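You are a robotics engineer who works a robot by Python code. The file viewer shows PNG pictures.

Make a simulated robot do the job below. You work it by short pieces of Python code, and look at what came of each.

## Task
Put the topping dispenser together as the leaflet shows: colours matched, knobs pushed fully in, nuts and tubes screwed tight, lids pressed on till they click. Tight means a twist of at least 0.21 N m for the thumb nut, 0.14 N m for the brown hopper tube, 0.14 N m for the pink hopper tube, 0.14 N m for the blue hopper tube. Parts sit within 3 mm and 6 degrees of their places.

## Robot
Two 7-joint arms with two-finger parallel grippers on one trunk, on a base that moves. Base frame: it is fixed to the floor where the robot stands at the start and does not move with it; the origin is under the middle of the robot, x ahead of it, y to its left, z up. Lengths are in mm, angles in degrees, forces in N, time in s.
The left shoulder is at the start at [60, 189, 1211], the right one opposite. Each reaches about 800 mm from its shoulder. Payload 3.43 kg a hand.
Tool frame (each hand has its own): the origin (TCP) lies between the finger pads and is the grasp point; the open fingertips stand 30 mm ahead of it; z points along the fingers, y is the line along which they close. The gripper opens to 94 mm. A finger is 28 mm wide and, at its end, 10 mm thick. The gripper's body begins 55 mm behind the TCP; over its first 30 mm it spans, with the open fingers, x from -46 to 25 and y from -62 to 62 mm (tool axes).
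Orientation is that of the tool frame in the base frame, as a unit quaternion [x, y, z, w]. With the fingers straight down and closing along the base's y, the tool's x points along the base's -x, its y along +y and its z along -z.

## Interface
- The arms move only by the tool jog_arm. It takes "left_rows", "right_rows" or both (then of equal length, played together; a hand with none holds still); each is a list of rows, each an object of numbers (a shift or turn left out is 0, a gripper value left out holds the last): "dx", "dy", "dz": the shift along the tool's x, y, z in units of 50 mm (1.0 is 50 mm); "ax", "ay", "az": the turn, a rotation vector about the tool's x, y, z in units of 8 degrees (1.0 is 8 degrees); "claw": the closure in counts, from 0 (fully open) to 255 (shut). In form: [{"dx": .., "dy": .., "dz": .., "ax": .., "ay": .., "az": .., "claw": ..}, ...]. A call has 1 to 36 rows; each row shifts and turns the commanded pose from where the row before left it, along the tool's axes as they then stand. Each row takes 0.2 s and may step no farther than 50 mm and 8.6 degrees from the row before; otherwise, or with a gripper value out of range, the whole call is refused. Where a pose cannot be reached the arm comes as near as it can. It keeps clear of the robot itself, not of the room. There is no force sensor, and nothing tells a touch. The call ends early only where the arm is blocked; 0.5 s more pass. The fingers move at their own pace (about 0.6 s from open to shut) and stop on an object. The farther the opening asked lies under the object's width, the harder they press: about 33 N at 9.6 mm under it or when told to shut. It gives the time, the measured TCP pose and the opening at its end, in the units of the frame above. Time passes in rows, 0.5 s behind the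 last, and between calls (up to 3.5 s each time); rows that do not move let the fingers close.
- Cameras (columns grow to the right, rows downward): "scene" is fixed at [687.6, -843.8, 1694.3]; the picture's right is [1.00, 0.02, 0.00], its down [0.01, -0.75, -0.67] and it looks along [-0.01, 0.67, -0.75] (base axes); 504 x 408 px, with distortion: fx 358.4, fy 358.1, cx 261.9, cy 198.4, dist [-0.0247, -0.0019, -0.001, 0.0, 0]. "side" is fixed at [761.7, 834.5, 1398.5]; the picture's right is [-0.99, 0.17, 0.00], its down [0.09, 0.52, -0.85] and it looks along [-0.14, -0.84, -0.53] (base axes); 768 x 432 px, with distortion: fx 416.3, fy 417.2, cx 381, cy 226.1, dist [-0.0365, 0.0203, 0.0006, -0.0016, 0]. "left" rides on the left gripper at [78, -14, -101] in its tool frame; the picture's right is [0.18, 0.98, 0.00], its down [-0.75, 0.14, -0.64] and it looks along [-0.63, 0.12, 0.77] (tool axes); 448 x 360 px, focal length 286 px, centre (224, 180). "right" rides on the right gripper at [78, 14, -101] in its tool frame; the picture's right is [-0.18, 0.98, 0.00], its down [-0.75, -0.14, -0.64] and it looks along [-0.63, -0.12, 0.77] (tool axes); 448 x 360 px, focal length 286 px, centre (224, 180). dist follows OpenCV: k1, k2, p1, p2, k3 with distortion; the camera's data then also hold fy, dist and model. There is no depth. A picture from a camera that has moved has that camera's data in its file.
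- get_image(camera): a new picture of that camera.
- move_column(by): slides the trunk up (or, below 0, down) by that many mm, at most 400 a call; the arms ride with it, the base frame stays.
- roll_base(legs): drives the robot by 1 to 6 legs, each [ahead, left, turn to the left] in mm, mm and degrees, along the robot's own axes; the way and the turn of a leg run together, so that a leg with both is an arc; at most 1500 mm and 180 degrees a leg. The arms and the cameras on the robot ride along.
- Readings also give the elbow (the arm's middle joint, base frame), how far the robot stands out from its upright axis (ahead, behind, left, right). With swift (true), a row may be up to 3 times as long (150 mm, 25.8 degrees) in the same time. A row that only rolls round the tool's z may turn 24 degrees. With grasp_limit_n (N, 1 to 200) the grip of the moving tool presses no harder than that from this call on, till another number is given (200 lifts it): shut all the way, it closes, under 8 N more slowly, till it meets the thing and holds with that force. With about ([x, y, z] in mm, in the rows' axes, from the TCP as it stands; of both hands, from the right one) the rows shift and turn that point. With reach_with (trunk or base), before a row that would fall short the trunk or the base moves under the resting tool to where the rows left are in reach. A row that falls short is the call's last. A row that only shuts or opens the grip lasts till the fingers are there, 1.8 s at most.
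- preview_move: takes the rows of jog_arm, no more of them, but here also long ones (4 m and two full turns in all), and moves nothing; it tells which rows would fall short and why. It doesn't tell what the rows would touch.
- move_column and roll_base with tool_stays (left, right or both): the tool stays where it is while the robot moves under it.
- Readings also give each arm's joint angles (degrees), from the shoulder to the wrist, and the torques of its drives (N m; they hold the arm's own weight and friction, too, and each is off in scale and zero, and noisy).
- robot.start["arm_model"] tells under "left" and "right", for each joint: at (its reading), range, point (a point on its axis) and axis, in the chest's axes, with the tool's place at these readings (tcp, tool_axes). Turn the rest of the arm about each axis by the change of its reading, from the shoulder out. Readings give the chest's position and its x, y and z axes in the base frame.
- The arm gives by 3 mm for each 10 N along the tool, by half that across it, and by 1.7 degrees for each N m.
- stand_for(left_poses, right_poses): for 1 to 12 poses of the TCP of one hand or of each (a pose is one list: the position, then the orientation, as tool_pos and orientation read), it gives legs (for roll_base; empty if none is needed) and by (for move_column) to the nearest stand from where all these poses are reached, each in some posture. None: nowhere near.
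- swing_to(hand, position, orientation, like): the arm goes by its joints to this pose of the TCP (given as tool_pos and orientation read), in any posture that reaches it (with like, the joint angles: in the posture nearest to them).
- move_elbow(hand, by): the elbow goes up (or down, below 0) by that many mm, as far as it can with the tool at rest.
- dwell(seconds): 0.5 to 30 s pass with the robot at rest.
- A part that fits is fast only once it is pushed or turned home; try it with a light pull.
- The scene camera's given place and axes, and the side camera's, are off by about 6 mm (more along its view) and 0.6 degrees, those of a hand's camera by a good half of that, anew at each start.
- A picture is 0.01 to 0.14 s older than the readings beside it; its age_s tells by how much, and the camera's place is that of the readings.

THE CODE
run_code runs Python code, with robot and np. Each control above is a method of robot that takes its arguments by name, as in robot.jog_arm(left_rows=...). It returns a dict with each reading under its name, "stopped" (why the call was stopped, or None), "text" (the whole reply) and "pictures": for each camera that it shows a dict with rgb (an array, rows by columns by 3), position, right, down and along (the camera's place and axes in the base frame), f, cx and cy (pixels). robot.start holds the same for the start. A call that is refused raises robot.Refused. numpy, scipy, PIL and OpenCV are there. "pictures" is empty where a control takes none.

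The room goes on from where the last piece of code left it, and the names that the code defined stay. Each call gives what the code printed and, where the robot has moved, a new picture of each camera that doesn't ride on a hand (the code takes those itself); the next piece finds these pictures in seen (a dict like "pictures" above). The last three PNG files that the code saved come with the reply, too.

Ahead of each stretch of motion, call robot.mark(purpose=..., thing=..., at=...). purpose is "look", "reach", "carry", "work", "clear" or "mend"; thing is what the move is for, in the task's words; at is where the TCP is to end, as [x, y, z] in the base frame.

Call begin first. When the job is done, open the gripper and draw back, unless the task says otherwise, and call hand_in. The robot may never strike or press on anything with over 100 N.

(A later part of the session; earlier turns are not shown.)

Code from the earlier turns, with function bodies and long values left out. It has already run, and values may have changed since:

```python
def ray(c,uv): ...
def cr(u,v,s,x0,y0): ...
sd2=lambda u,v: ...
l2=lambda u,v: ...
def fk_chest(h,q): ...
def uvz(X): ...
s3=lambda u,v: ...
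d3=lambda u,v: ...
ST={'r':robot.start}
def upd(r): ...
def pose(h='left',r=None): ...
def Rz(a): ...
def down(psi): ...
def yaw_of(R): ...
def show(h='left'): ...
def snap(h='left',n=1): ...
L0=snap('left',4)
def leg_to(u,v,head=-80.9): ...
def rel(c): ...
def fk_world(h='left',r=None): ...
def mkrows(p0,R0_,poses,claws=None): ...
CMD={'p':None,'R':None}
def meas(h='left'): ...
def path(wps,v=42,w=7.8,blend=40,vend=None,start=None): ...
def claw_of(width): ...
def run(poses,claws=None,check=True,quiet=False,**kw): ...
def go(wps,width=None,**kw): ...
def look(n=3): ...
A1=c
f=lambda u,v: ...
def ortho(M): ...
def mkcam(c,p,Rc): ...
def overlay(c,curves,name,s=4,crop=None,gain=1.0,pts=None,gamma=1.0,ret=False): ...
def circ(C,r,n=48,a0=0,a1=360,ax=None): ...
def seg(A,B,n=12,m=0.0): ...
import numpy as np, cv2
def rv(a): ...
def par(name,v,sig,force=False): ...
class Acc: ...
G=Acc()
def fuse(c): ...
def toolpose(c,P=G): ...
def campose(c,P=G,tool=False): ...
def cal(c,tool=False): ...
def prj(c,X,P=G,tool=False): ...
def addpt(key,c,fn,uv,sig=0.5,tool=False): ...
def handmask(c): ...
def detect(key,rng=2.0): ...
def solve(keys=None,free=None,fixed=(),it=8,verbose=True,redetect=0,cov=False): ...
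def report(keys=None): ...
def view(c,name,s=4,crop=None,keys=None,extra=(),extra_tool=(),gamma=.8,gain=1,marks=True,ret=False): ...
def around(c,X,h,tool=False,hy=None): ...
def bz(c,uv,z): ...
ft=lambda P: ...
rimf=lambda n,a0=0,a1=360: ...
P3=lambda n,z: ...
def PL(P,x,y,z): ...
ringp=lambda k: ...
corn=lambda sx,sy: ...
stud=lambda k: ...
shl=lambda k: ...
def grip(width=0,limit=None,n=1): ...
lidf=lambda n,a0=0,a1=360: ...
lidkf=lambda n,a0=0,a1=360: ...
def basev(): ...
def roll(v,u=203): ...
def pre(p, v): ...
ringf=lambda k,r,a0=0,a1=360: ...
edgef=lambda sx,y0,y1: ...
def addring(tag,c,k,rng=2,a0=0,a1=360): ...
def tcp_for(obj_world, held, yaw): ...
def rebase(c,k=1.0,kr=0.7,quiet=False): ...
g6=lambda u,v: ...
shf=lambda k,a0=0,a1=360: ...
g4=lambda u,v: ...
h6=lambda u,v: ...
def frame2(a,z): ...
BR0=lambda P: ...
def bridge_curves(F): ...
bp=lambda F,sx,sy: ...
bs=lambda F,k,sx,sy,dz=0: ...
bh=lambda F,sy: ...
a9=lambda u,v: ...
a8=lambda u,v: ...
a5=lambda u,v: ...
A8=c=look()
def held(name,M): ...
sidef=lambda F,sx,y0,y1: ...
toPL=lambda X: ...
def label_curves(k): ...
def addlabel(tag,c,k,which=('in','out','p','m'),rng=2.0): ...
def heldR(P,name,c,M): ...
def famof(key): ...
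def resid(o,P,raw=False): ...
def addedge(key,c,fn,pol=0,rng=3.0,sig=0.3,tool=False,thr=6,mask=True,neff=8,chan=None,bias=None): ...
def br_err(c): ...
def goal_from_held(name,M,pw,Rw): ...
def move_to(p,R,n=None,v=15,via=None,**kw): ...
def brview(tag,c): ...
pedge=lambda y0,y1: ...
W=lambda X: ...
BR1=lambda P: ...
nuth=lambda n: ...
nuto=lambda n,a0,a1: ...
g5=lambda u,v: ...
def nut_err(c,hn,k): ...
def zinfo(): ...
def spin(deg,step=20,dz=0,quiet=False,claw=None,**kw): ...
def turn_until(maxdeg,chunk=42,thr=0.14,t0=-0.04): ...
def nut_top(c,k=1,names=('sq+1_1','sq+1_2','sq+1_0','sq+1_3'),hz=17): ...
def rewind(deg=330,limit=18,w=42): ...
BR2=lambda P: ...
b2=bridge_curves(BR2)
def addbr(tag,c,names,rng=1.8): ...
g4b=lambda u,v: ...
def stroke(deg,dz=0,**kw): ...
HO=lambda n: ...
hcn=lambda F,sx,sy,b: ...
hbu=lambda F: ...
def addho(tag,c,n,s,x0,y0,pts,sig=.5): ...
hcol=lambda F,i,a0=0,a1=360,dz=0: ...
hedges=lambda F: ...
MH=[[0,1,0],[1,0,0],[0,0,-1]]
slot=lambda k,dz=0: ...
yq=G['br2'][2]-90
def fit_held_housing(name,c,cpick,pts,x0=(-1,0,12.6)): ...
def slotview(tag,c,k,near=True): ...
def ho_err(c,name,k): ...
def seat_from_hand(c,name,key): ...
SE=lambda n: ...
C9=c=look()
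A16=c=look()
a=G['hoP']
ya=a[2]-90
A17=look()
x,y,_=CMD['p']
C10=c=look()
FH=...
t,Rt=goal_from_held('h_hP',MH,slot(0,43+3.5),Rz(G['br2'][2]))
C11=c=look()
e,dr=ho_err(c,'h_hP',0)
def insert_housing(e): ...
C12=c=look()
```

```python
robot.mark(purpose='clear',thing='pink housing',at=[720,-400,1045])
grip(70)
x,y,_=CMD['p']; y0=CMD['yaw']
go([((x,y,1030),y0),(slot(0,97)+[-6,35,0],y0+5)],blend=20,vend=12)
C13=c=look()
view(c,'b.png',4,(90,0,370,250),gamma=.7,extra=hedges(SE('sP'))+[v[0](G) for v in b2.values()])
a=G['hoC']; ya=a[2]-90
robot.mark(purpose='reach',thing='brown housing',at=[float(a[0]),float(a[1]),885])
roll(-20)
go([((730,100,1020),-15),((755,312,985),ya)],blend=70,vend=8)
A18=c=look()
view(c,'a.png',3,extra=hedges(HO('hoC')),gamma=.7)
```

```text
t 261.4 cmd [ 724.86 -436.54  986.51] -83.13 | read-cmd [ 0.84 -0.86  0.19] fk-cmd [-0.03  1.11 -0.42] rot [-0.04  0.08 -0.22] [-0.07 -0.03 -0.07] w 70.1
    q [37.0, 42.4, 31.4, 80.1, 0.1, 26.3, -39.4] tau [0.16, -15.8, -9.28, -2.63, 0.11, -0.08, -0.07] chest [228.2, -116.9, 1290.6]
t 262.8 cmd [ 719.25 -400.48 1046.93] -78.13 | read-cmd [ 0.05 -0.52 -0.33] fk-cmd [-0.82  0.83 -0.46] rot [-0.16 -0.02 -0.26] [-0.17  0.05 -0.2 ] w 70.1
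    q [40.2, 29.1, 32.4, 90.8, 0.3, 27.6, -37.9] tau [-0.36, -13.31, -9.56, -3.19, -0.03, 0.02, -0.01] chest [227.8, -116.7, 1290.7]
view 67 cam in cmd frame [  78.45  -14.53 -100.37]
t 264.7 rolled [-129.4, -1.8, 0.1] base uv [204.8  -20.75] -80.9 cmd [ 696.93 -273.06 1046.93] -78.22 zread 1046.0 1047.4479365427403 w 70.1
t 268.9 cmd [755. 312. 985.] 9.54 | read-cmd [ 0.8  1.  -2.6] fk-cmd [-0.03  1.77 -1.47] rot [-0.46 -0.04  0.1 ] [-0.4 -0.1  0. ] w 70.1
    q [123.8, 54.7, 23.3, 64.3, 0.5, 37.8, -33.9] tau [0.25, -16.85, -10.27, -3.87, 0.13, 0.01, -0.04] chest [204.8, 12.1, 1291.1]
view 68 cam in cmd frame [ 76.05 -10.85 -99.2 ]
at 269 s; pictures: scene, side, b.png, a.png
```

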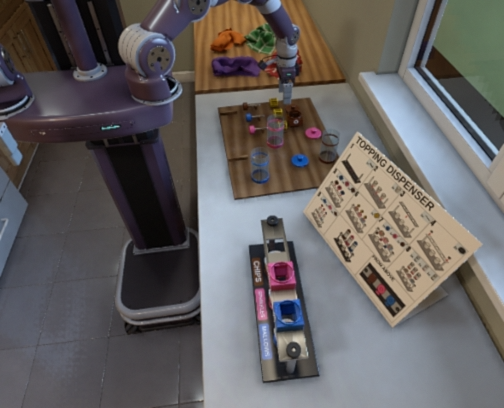

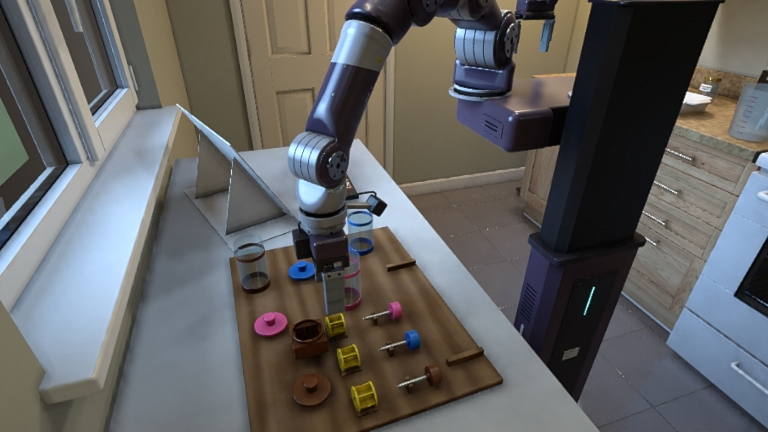

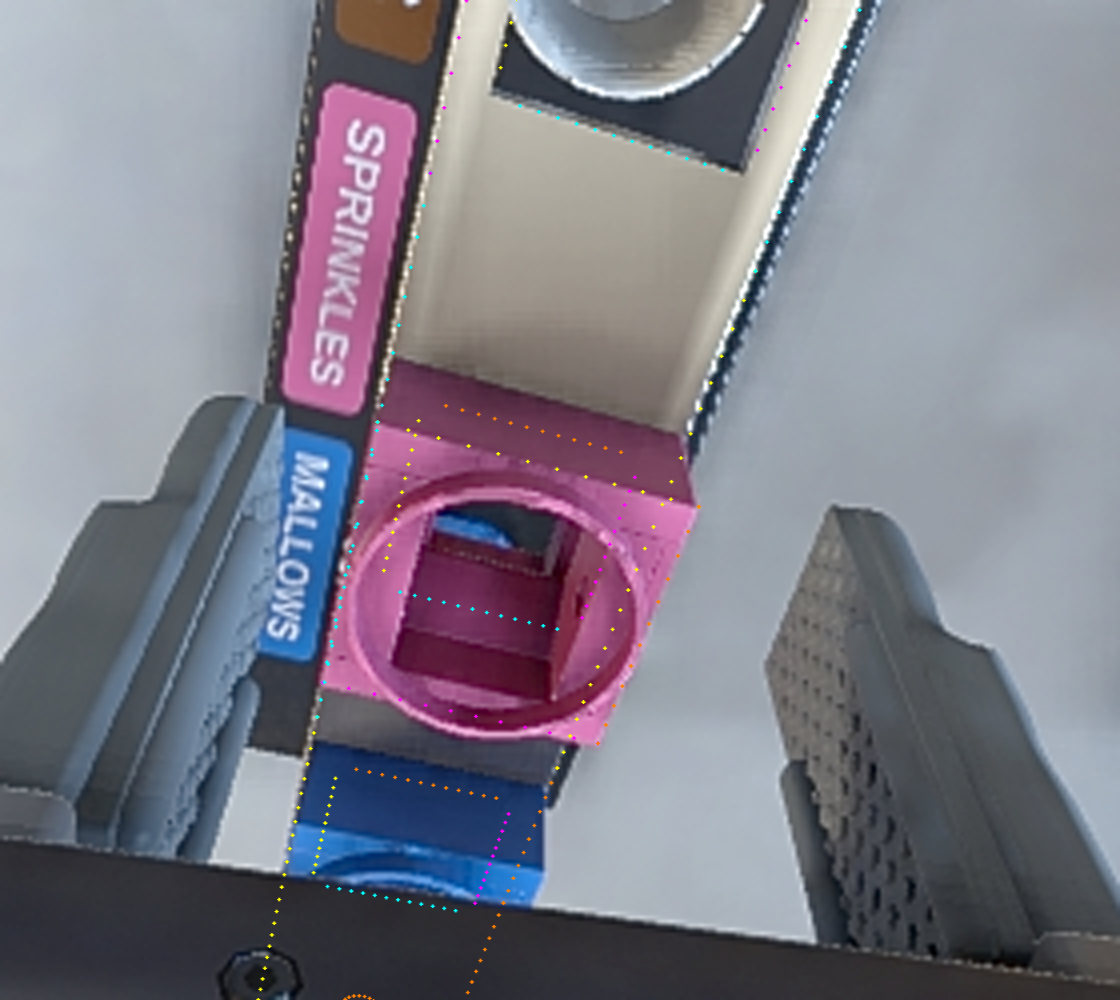

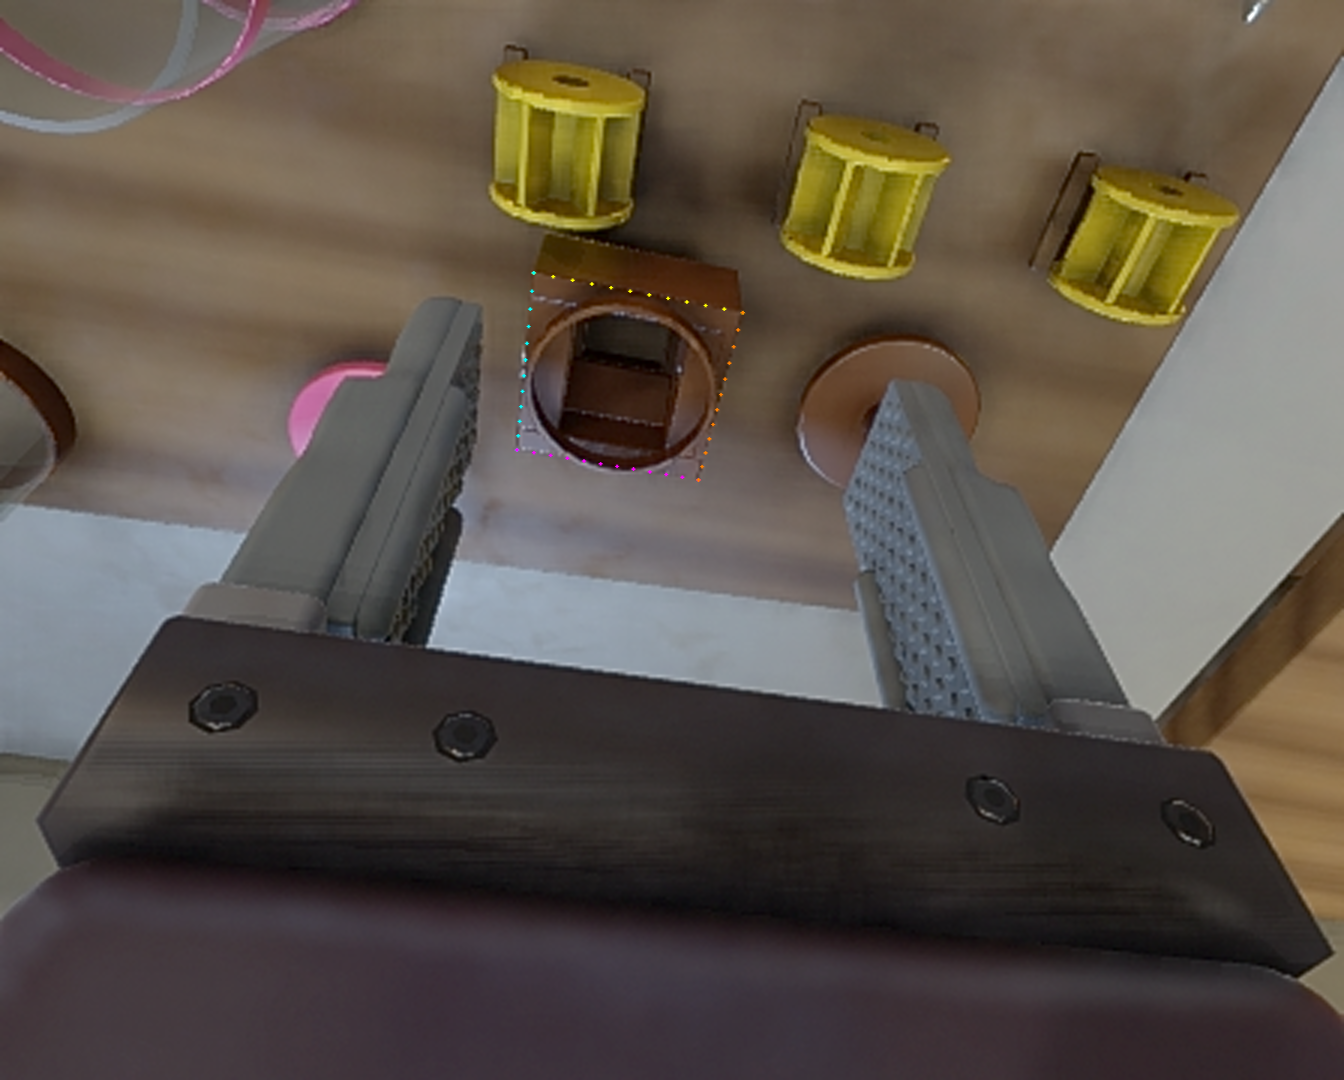

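```python
rebase(A18,.5,.4)
a=G['hoC']; ya=a[2]-90; t=np.array([a[0],a[1],G['hoZ']+12])
go([(t+[0,0,45],ya),(t,ya)],blend=20,v=32,vend=6)
grip(0,200)
A19=look(); assert 53<ST['r']['left_gripper_width']<57.5
robot.mark(purpose='carry',thing='brown housing',at=[float(slot(1)[0]),float(slot(1)[1]),990])
x,y,_=CMD['p']
go([((x,y,1005),ya),((745,0,1045),ya-45),(slot(1,96),yq),(slot(1,80),yq)],blend=50,vend=6)
C14=c=look()
view(c,'a.png',4,(90,0,370,250),gamma=.6,extra=[v[0](G) for v in b2.values()])
```

```text
rebase [ 0.93  1.81 -2.21] [-0.37 -0.07  0.03]
t 271.5 cmd [798.34 312.89 884.79] 9.54 | read-cmd [-0.14 -0.49 -2.89] fk-cmd [-0.46 -1.31 -1.42] rot [-0.23 -0.02 -0.02] [-0.42 -0.08  0.08] w 70.1
    q [120.4, 80.0, 15.3, 43.4, 0.5, 41.4, -30.4] tau [-0.06, -19.5, -9.95, -3.67, 0.11, -0.11, -0.07] chest [205.1, 12.1, 1291.1]
t 272.4 cmd [798.34 312.89 884.79] 9.54 | read-cmd [-0.04 -0.89 -2.69] fk-cmd [-0.1  -1.21 -0.97] rot [-0.11 -0.01 -0.02] [-0.14 -0.11  0.16] w 55.5
    q [120.3, 79.8, 15.4, 43.6, 0.2, 41.1, -30.0] tau [0.1, -18.92, -9.63, -3.5, -0.03, 0.03, -0.03] chest [205.0, 12.1, 1291.1]
view 69 cam in cmd frame [ 76.77 -14.87 -99.81]
t 278.2 cmd [ 714.   -341.15 1029.93] -83.18 | read-cmd [-1.2  -1.05 -1.13] fk-cmd [-2.45  0.1   1.14] rot [0.07 0.25 0.08] [-0.    0.03  0.03] w 55.5
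    q [34.7, 41.0, 27.6, 76.0, 0.0, 35.4, -37.1] tau [-0.12, -15.76, -10.35, -3.86, 0.0, 0.02, 0.02] chest [204.3, 10.4, 1290.9]
view 70 cam in cmd frame [  77.7   -14.28 -102.37]
at 278 s; pictures: scene, side, a.png
```

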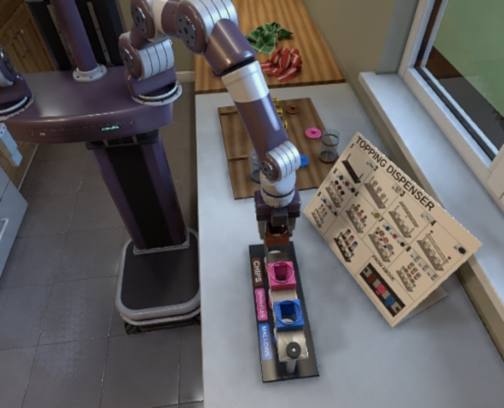

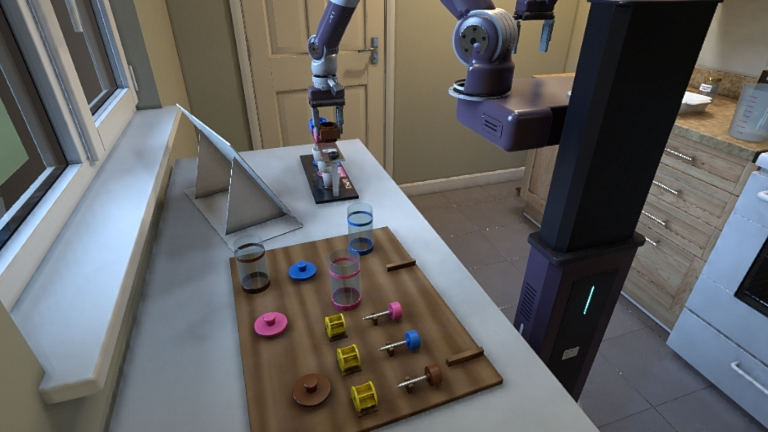

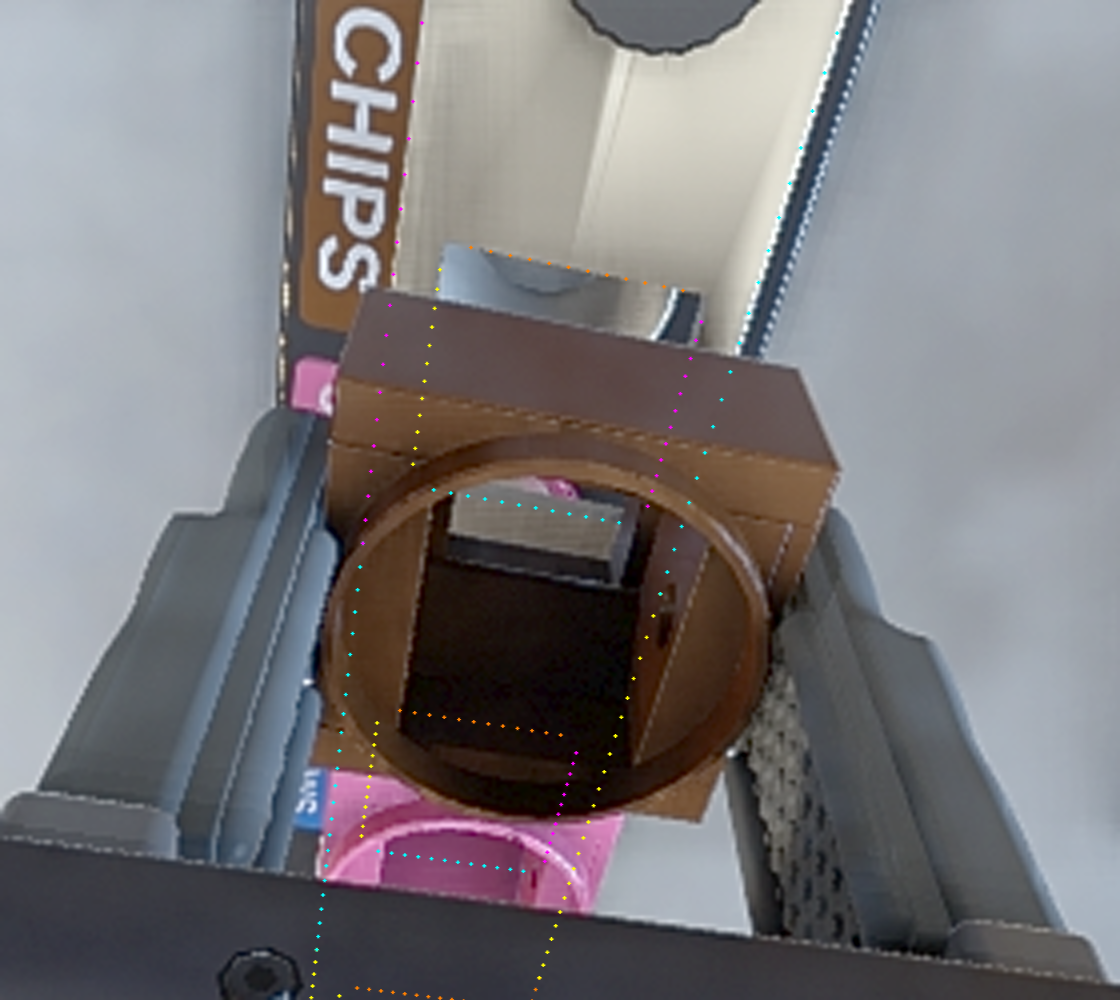

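```python
FH=fit_held_housing('h_hC',C14,A19,{(-1,1,0):g4b(336,373),(1,1,0):g4b(840,469),(-1,1,1):g4b(368,288),(1,1,1):g4b(798,369),(1,-1,0):g4b(699,823)})
addpt('br_C14s1',C14,bs(BR2,1,-1,1),g4b(443,242),.4); addpt('br_C14s2',C14,bs(BR2,1,1,1),g4b(704,293),.4); slotview('C14',C14,1)
addlabel('C14',C14,1,('out',)); addlabel('C13',C13,0); addlabel('C13',C13,-1); addbr('C13',C13,['sq+1_3','sq+1_0','sq+1_2'])
solve(redetect=1,verbose=['h_hC','v70','br2','he']); report(['br_C14','labC14'])
ho_err(C14,'h_hC',1)
rebase(C14,.7,.5)
t,Rt=goal_from_held('h_hC',MH,slot(1,43+3.5),Rz(G['br2'][2]))
move_to(t,Rt)
C15=c=look(); addlabel('C15',C15,1,('out','m')); solve(['labC15'],free=['v%d'%c['id']],redetect=1); e,dr=ho_err(c,'h_hC',1)
view(c,'a.png',4,(90,0,370,250),gamma=.7,extra=[v[0](G) for v in b2.values()])
```

```text
h_hC [0.33, 0.08, 10.49, -0.12, -0.06, 0.01] +- [0.18, 0.1, 0.31, 0.13, 0.14, 0.1]
hhh_hC(-1, 1, 0) [-0.2, 0.6]
hhh_hC(1, 1, 0) [0.1, 0.1]
hhh_hC(-1, 1, 1) [-0.3, -0.8]
hhh_hC(1, 1, 1) [-0.0, 0.1]
hhh_hC(1, -1, 0) [-0.1, -0.1]
br2 [725.19, -435.49, 6.83] +- [0.12, 0.13, 0.05]
h_hC [0.32, 0.08, 10.57, -0.12, -0.05, 0.01] +- [0.26, 0.1, 0.53, 0.13, 0.14, 0.1]
he [2.03, -2.26, -2.87, 0.06, 0.09, -0.38] +- [0.16, 0.1, 0.38, 0.03, 0.04, 0.03]
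v70 [0.07, 0.19, 0.4, 0.0, 0.03, -0.01] +- [0.22, 0.22, 0.44, 0.07, 0.06, 0.07]
br_C14s1 [-0.2, -0.0]
br_C14s2 [0.7, 0.6]
br_C14near n=10 mean -0.07 rms 0.12
labC14_1out n=21 mean -0.12 rms 0.19
spigot foot - slot [-1.    0.07 27.03] rot [ 0.02  0.01 -0.  ]
rebase [-1.13 -0.3   0.56] [0.06 0.13 0.02]
t 279.0 cmd [ 713.87 -341.51 1006.96] -83.16 | read-cmd [-0.57 -1.69 -1.46] fk-cmd [-0.73 -0.17 -0.72] rot [0.11 0.21 0.05] [ 0.04 -0.01  0.  ] w 55.5
    q [34.8, 44.6, 28.1, 73.9, 0.0, 33.5, -37.2] tau [0.03, -17.29, -10.02, -3.24, 0.06, -0.08, -0.03] chest [204.5, 10.1, 1290.9]
view 71 cam in cmd frame [  77.58  -13.03 -100.64]
v71 [0.03, 0.44, -0.21, 0.03, -0.01, -0.01] +- [0.23, 0.32, 0.47, 0.07, 0.06, 0.07]
spigot foot - slot [-0.14 -0.27  2.26] rot [ 0.09  0.08 -0.  ]
at 279 s; pictures: scene, side, a.png
```

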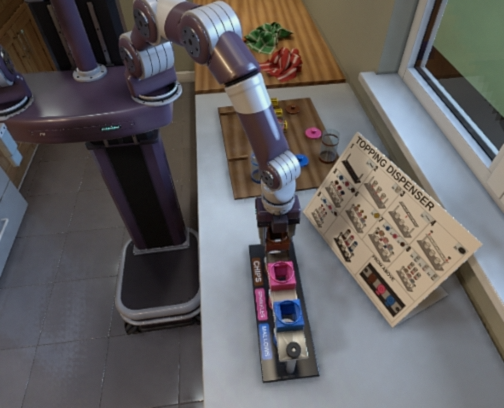

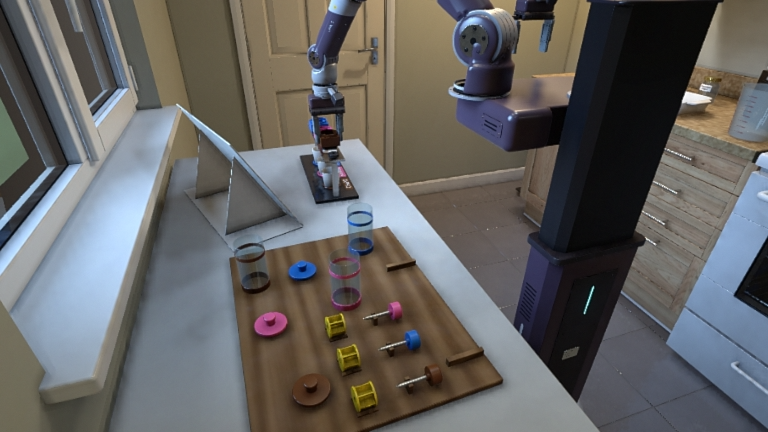

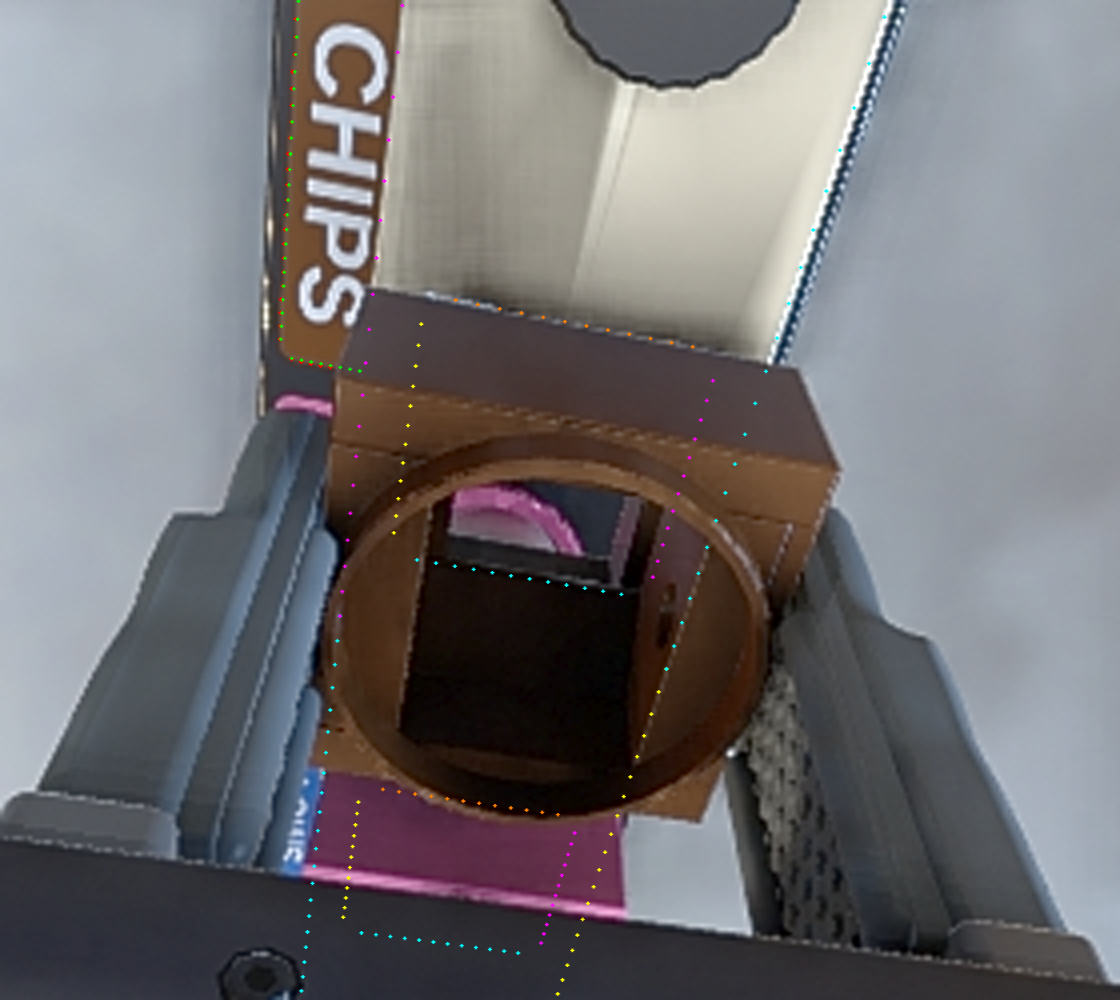

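```python
insert_housing(e)
C16=c=look(); ho_err(c,'h_hC',1); seat_from_hand(C16,'h_hC','sC')
view(A18,'a.png',10,(155,10,285,110),marks=False)
view(A8,'b.png',10,(0,120,70,240),marks=False)
view(C12,'c.png',8,(160,100,300,215),marks=False,gamma=.6)
```

```text
t 279.9 cmd [ 713.97 -341.32  998.7 ] -83.16 | read-cmd [ 0.23 -1.68 -0.9 ] fk-cmd [-0.99 -0.2  -0.37] rot [0.11 0.05 0.05] [ 0.04 -0.01  0.1 ] w 55.5
    q [34.8, 45.7, 28.3, 73.3, 0.0, 32.8, -37.1] tau [-0.04, -16.27, -10.03, -3.62, 0.02, -0.12, -0.05] chest [204.4, 10.2, 1290.9]
-0.6387575882314422
t 281.0 cmd [ 713.97 -341.32  986.7 ] -83.16 | read-cmd [ 1.13 -0.88  1.5 ] fk-cmd [-0.85 -0.25  2.99] rot [-0.06  0.2   0.05] [-0.11  0.07 -0.04] w 55.5
    q [34.9, 47.3, 28.4, 72.3, 0.3, 32.1, -37.6] tau [-0.45, -14.03, -8.55, -2.71, 0.08, -0.11, 0.0] chest [203.7, 10.7, 1291.9]
view 72 cam in cmd frame [  77.26  -11.06 -102.5 ]
spigot foot - slot [  1.31  -0.59 -15.03] rot [-0.13  0.11 -0.04]
at 281 s; pictures: scene, side, a.png, b.png, c.png
```

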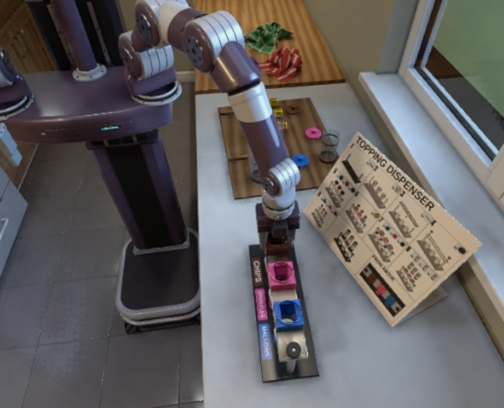

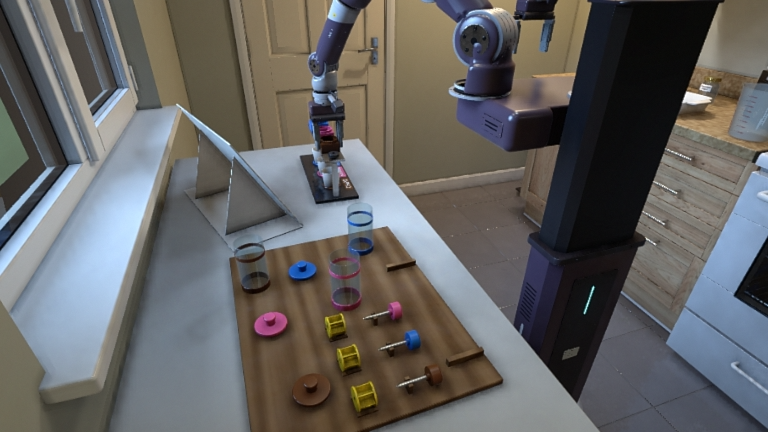

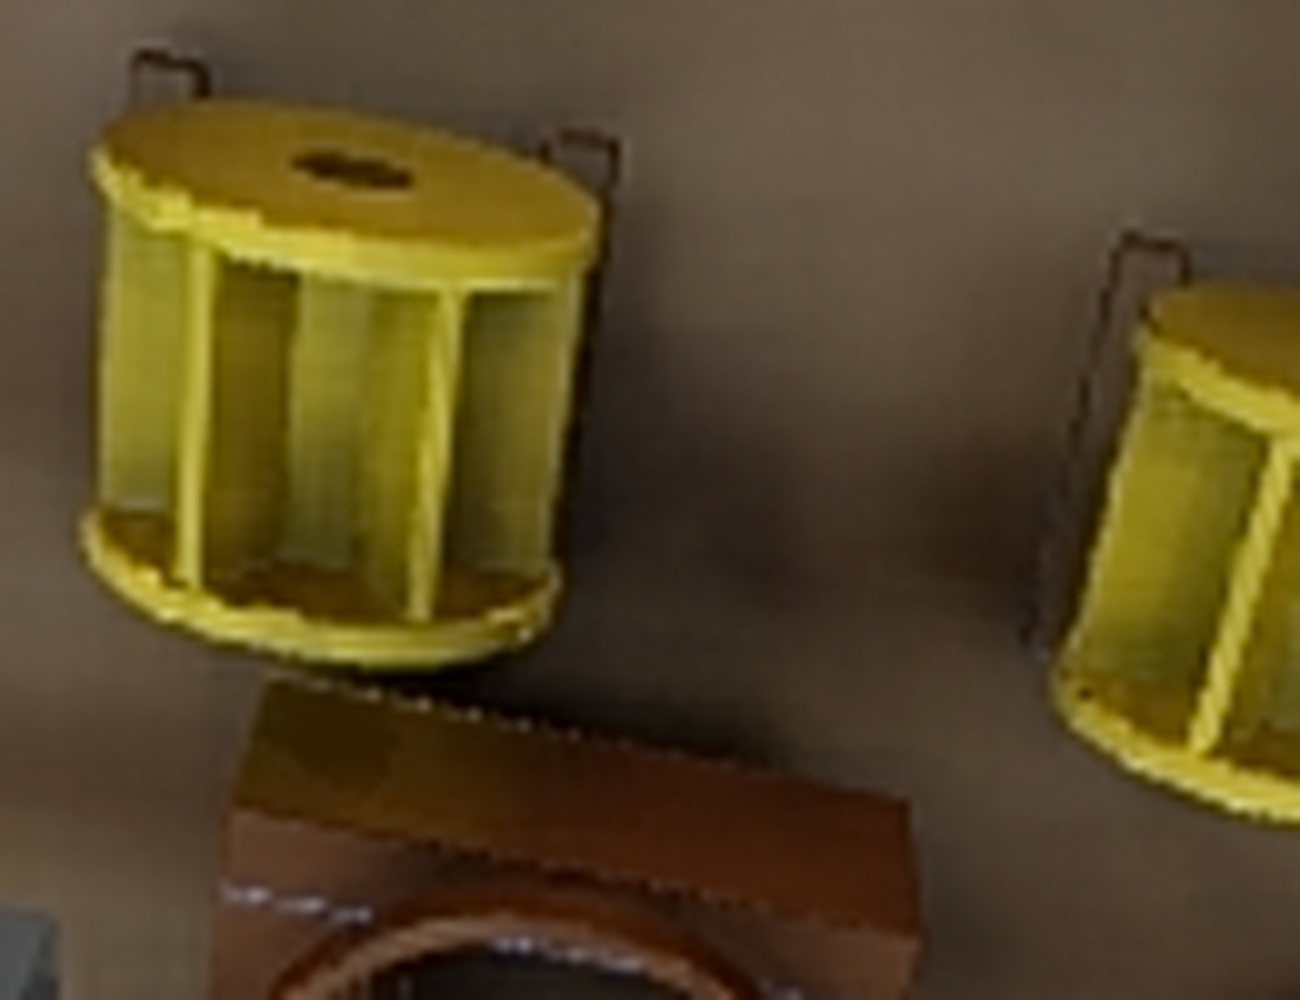

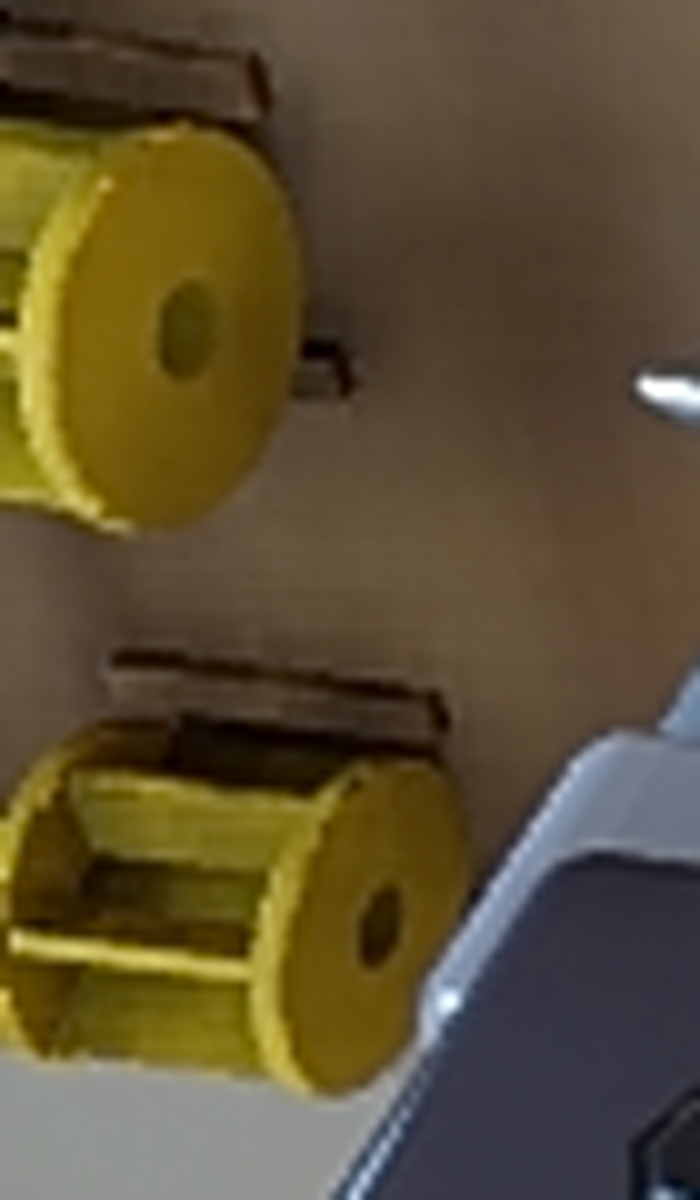

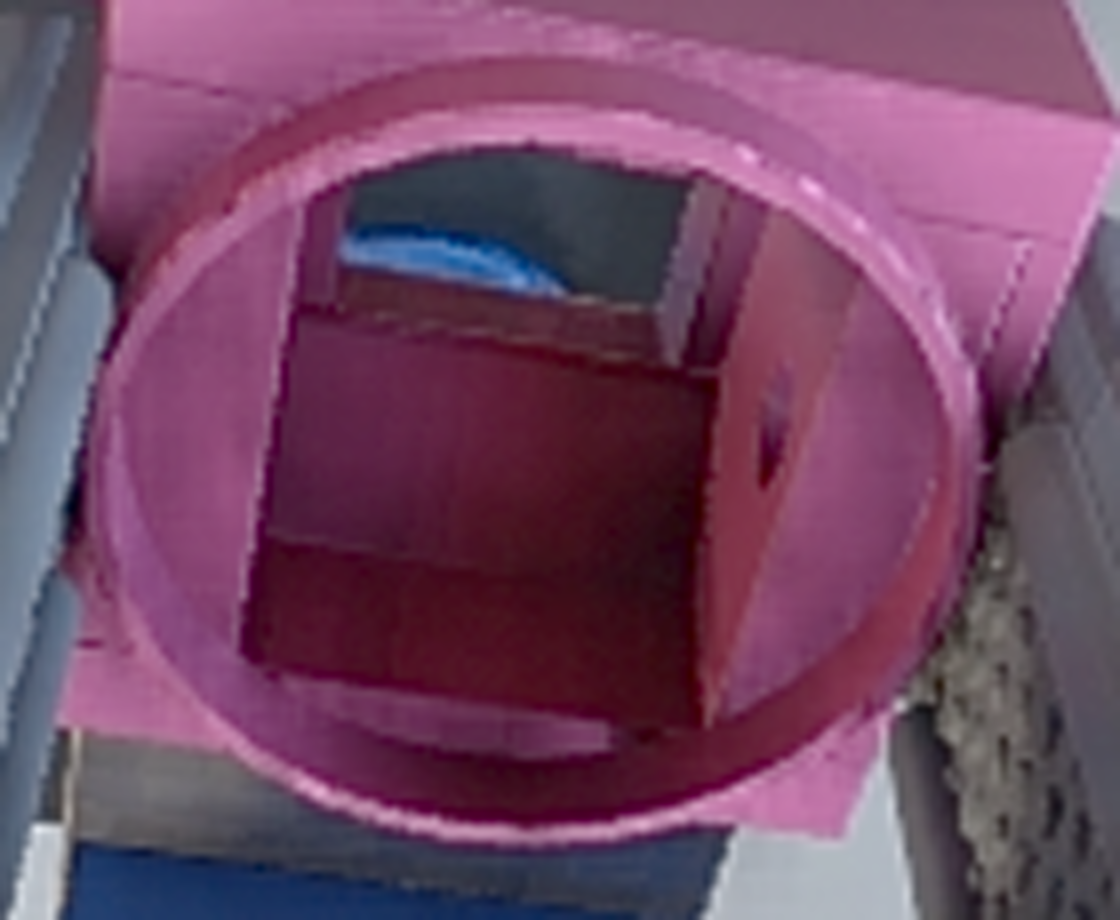

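```python
p,R=toolpose(C12); F=held('h_hP',MH)(G); ct=cal(C12,tool=True)
def inH(uv,dz=0):
    o,v=ray(ct,uv); h=G['h_hP']; Rh=rv(h[3:])@np.array(MH,float); o=Rh.T@(o-h[:3]); v=Rh.T@v; return o+v*(dz-o[2])/v[2]
k8=lambda u,v:cr(u,v,8,160,100)
print('pocket',[inH(k8(*q)) for q in((302,205),(238,652),(708,725),(868,290))])
print('collar top',[inH(k8(*q),8) for q in((88,470),(980,430),(530,845),(560,105))])
par('wh1',[748,283,11.3],[5,5,3]); par('wh2',[731,360,11.3],[5,5,3]); par('wh3',[715,438,11.3],[5,5,3]); par('whZ',850,4); par('whD',[14.5,19.5],2)
WH=lambda n:(lambda P:frame2(P[n],P['whZ']))
def wcirc(F,sx,a0=0,a1=360,n=36,r=None):
    return lambda P:np.array([F(P)(sx*P['whD'][0],(r or P['whD'][1])*np.cos(a),(r or P['whD'][1])*np.sin(a)) for a in np.radians(np.linspace(a0,a1,n,endpoint=(a1-a0)%360!=0))])
wcen=lambda F,sx:(lambda P:F(P)(sx*P['whD'][0],0,0))
for n,c_,uv in (('wh1',A18,cr(354,172,10,155,10)),('wh2',A18,cr(877,136,3,0,0)),('wh3',A18,cr(1168,190,3,0,0)),('wh2',A8,cr(187,330,10,0,120)),('wh3',A8,cr(379,926,10,0,120)),('wh1',A1,cr(355,781,9,320,0)),('wh2',A1,cr(982,659,9,320,0)),('wh1',L0,h6(440,653)),('wh2',L0,h6(674,653)),('wh3',L0,h6(912,652))):
    addpt('wh_c%s_%d'%(n,c_['id']),c_,wcen(WH(n),-1),uv,.4)
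solve(['wh_c'],free=['wh1','wh2','wh3','whZ']); report(['wh_c'])
ex=[wcirc(WH(n),s)(G) for n in('wh1','wh2','wh3') for s in(-1,1)]
view(A18,'a.png',5,(155,10,420,120),extra=ex)
view(A8,'b.png',10,(0,120,70,240),extra=ex)
```

```text
pocket [array([-16.09,  14.11,   0.  ]), array([-15.79, -19.38,   0.  ]), array([ 16.06, -19.5 ,   0.  ]), array([16.87, 15.07,  0.  ])]
collar top [array([-25.84,  -0.74,   8.  ]), array([23.44, 11.96,  8.  ]), array([  4.97, -25.24,   8.  ]), array([-3.92, 26.83,  8.  ])]
wh1 [748.71, 279.53, 11.62] +- [0.3, 0.77, 2.97]
wh2 [732.89, 357.34, 11.57] +- [0.28, 0.8, 2.97]
wh3 [717.39, 436.18, 11.51] +- [0.29, 0.85, 2.97]
whZ [849.75] +- [0.44]
wh_cwh1_68 [-0.0, -0.1]
wh_cwh2_68 [0.4, -0.1]
wh_cwh3_68 [-0.1, -0.1]
wh_cwh2_23 [-0.2, -0.0]
wh_cwh3_23 [-0.1, 0.3]
wh_cwh1_6 [0.1, 0.3]
wh_cwh2_6 [-0.6, 0.0]
wh_cwh1_0 [0.1, -0.0]
wh_cwh2_0 [0.2, -0.2]
wh_cwh3_0 [0.1, -0.0]
at 281 s; pictures: a.png, b.png
```

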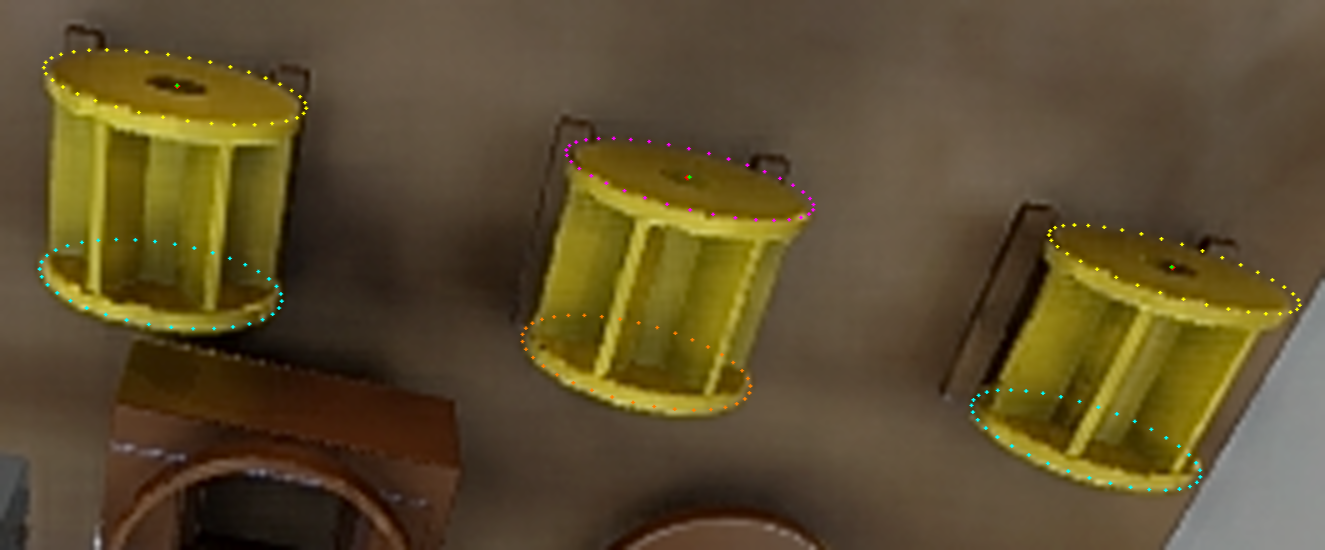

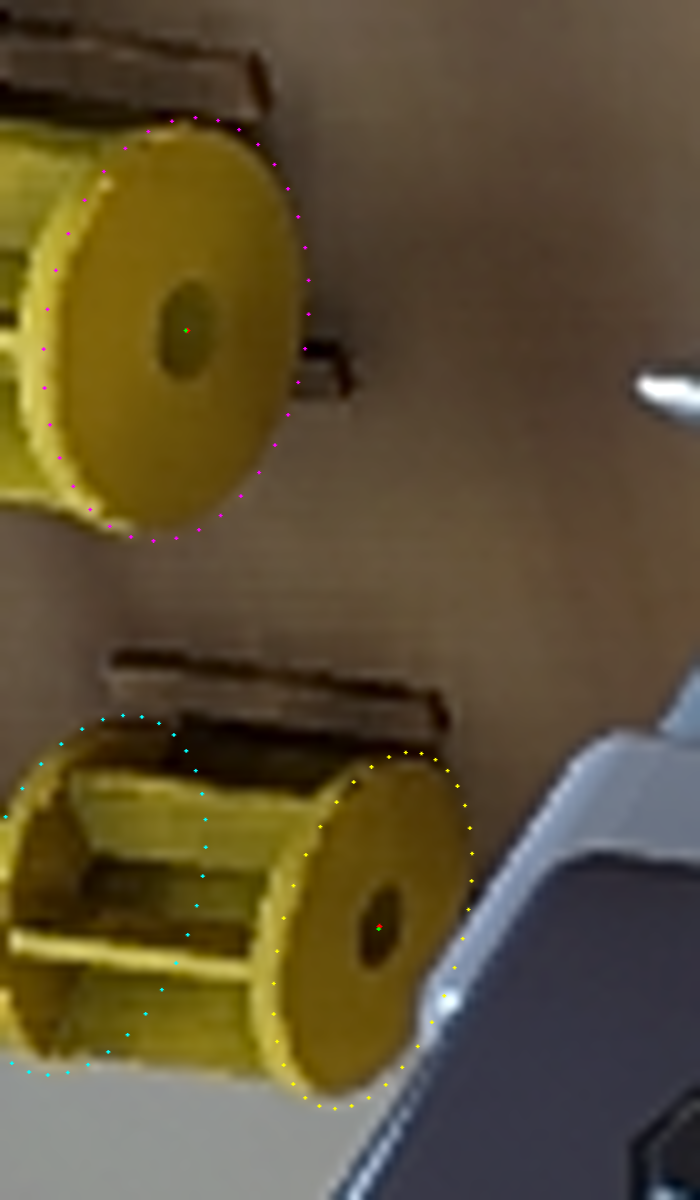

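```python
YC=[1,1,-2.]
for n in('wh1','wh2','wh3'):
    addedge('wh_A18f'+n,A18,wcirc(WH(n),-1,190,350,20),pol=0,rng=1.5,chan=[.5,.5,-1]); addedge('wh_A18b'+n,A18,wcirc(WH(n),1,20,160,20),pol=0,rng=2,chan=[.5,.5,-1])
for n in('wh2','wh3'): addedge('wh_A8f'+n,A8,wcirc(WH(n),-1,190,340,20),pol=0,rng=1.5,chan=[.5,.5,-1])
solve(['wh_'],free=['wh'],redetect=2)
robot.mark(purpose='clear',thing='brown housing',at=[710,-305,1045])
grip(68)
x,y,_=CMD['p']; y0=CMD['yaw']
go([((x,y,1030),y0),(slot(1,97)+[-5,35,0],y0+2)],blend=20,vend=12)
C17=c=look()
view(c,'b.png',4,(90,0,370,250),gamma=.6,extra=hedges(SE('sC'))+[v[0](G) for v in b2.values()])
a=G['wh1']; yw=11.3-90
robot.mark(purpose='reach',thing='wheel',at=[float(a[0]),float(a[1]),888])
go([((735,100,1020),yw),((a[0],a[1]+3,995),yw),((a[0],a[1]+3,950),yw)],blend=40,vend=8,width=42)
A20=c=look()
view(c,'a.png',4,(90,0,370,250),extra=[wcirc(WH('wh1'),s)(G) for s in(-1,1)],gamma=.7)
```

```text
wh1 [749.38, 279.57, 11.35] +- [0.1, 0.14, 0.45]
wh2 [733.67, 357.9, 11.65] +- [0.1, 0.16, 0.41]
wh3 [718.03, 436.48, 11.13] +- [0.08, 0.24, 0.42]
whD [14.93, 18.37] +- [0.06, 0.12]
whZ [849.19] +- [0.25]
t 281.7 cmd [ 713.97 -341.32  986.7 ] -83.16 | read-cmd [-0.17  0.22 -1.9 ] fk-cmd [-0.42 -0.31 -1.27] rot [-0.06  0.2  -0.03] [-0.1   0.14 -0.06] w 68.4
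    q [34.9, 47.4, 28.6, 72.4, 0.4, 31.7, -37.7] tau [0.11, -16.95, -9.52, -3.02, 0.06, -0.1, -0.04] chest [205.4, 9.7, 1290.5]
t 282.8 cmd [ 708.89 -306.17 1046.89] -81.16 | read-cmd [ 0.01 -1.43 -2.29] fk-cmd [ 0.18  0.84 -1.35] rot [-0.34  0.14 -0.08] [-0.35  0.07 -0.18] w 68.4
    q [37.9, 33.9, 30.4, 83.2, 0.5, 32.3, -38.9] tau [-0.29, -14.4, -9.87, -3.52, -0.02, -0.01, 0.0] chest [205.2, 10.2, 1290.5]
view 73 cam in cmd frame [ 77.85 -12.06 -99.51]
t 287.8 cmd [749.38 282.57 950.  ] -78.70 | read-cmd [ 0.12 -1.27 -1.5 ] fk-cmd [-0.63 -0.7  -2.11] rot [-0.15 -0.18 -0.27] [-0.12 -0.24 -0.21] w 42.6
    q [121.3, 54.5, 28.2, 66.7, 0.4, 30.4, -119.8] tau [0.51, -16.94, -9.73, -3.2, 0.1, -0.08, -0.08] chest [204.0, 12.1, 1290.6]
view 74 cam in cmd frame [ 77.82 -13.18 -99.3 ]
at 288 s; pictures: scene, side, b.png, a.png
```

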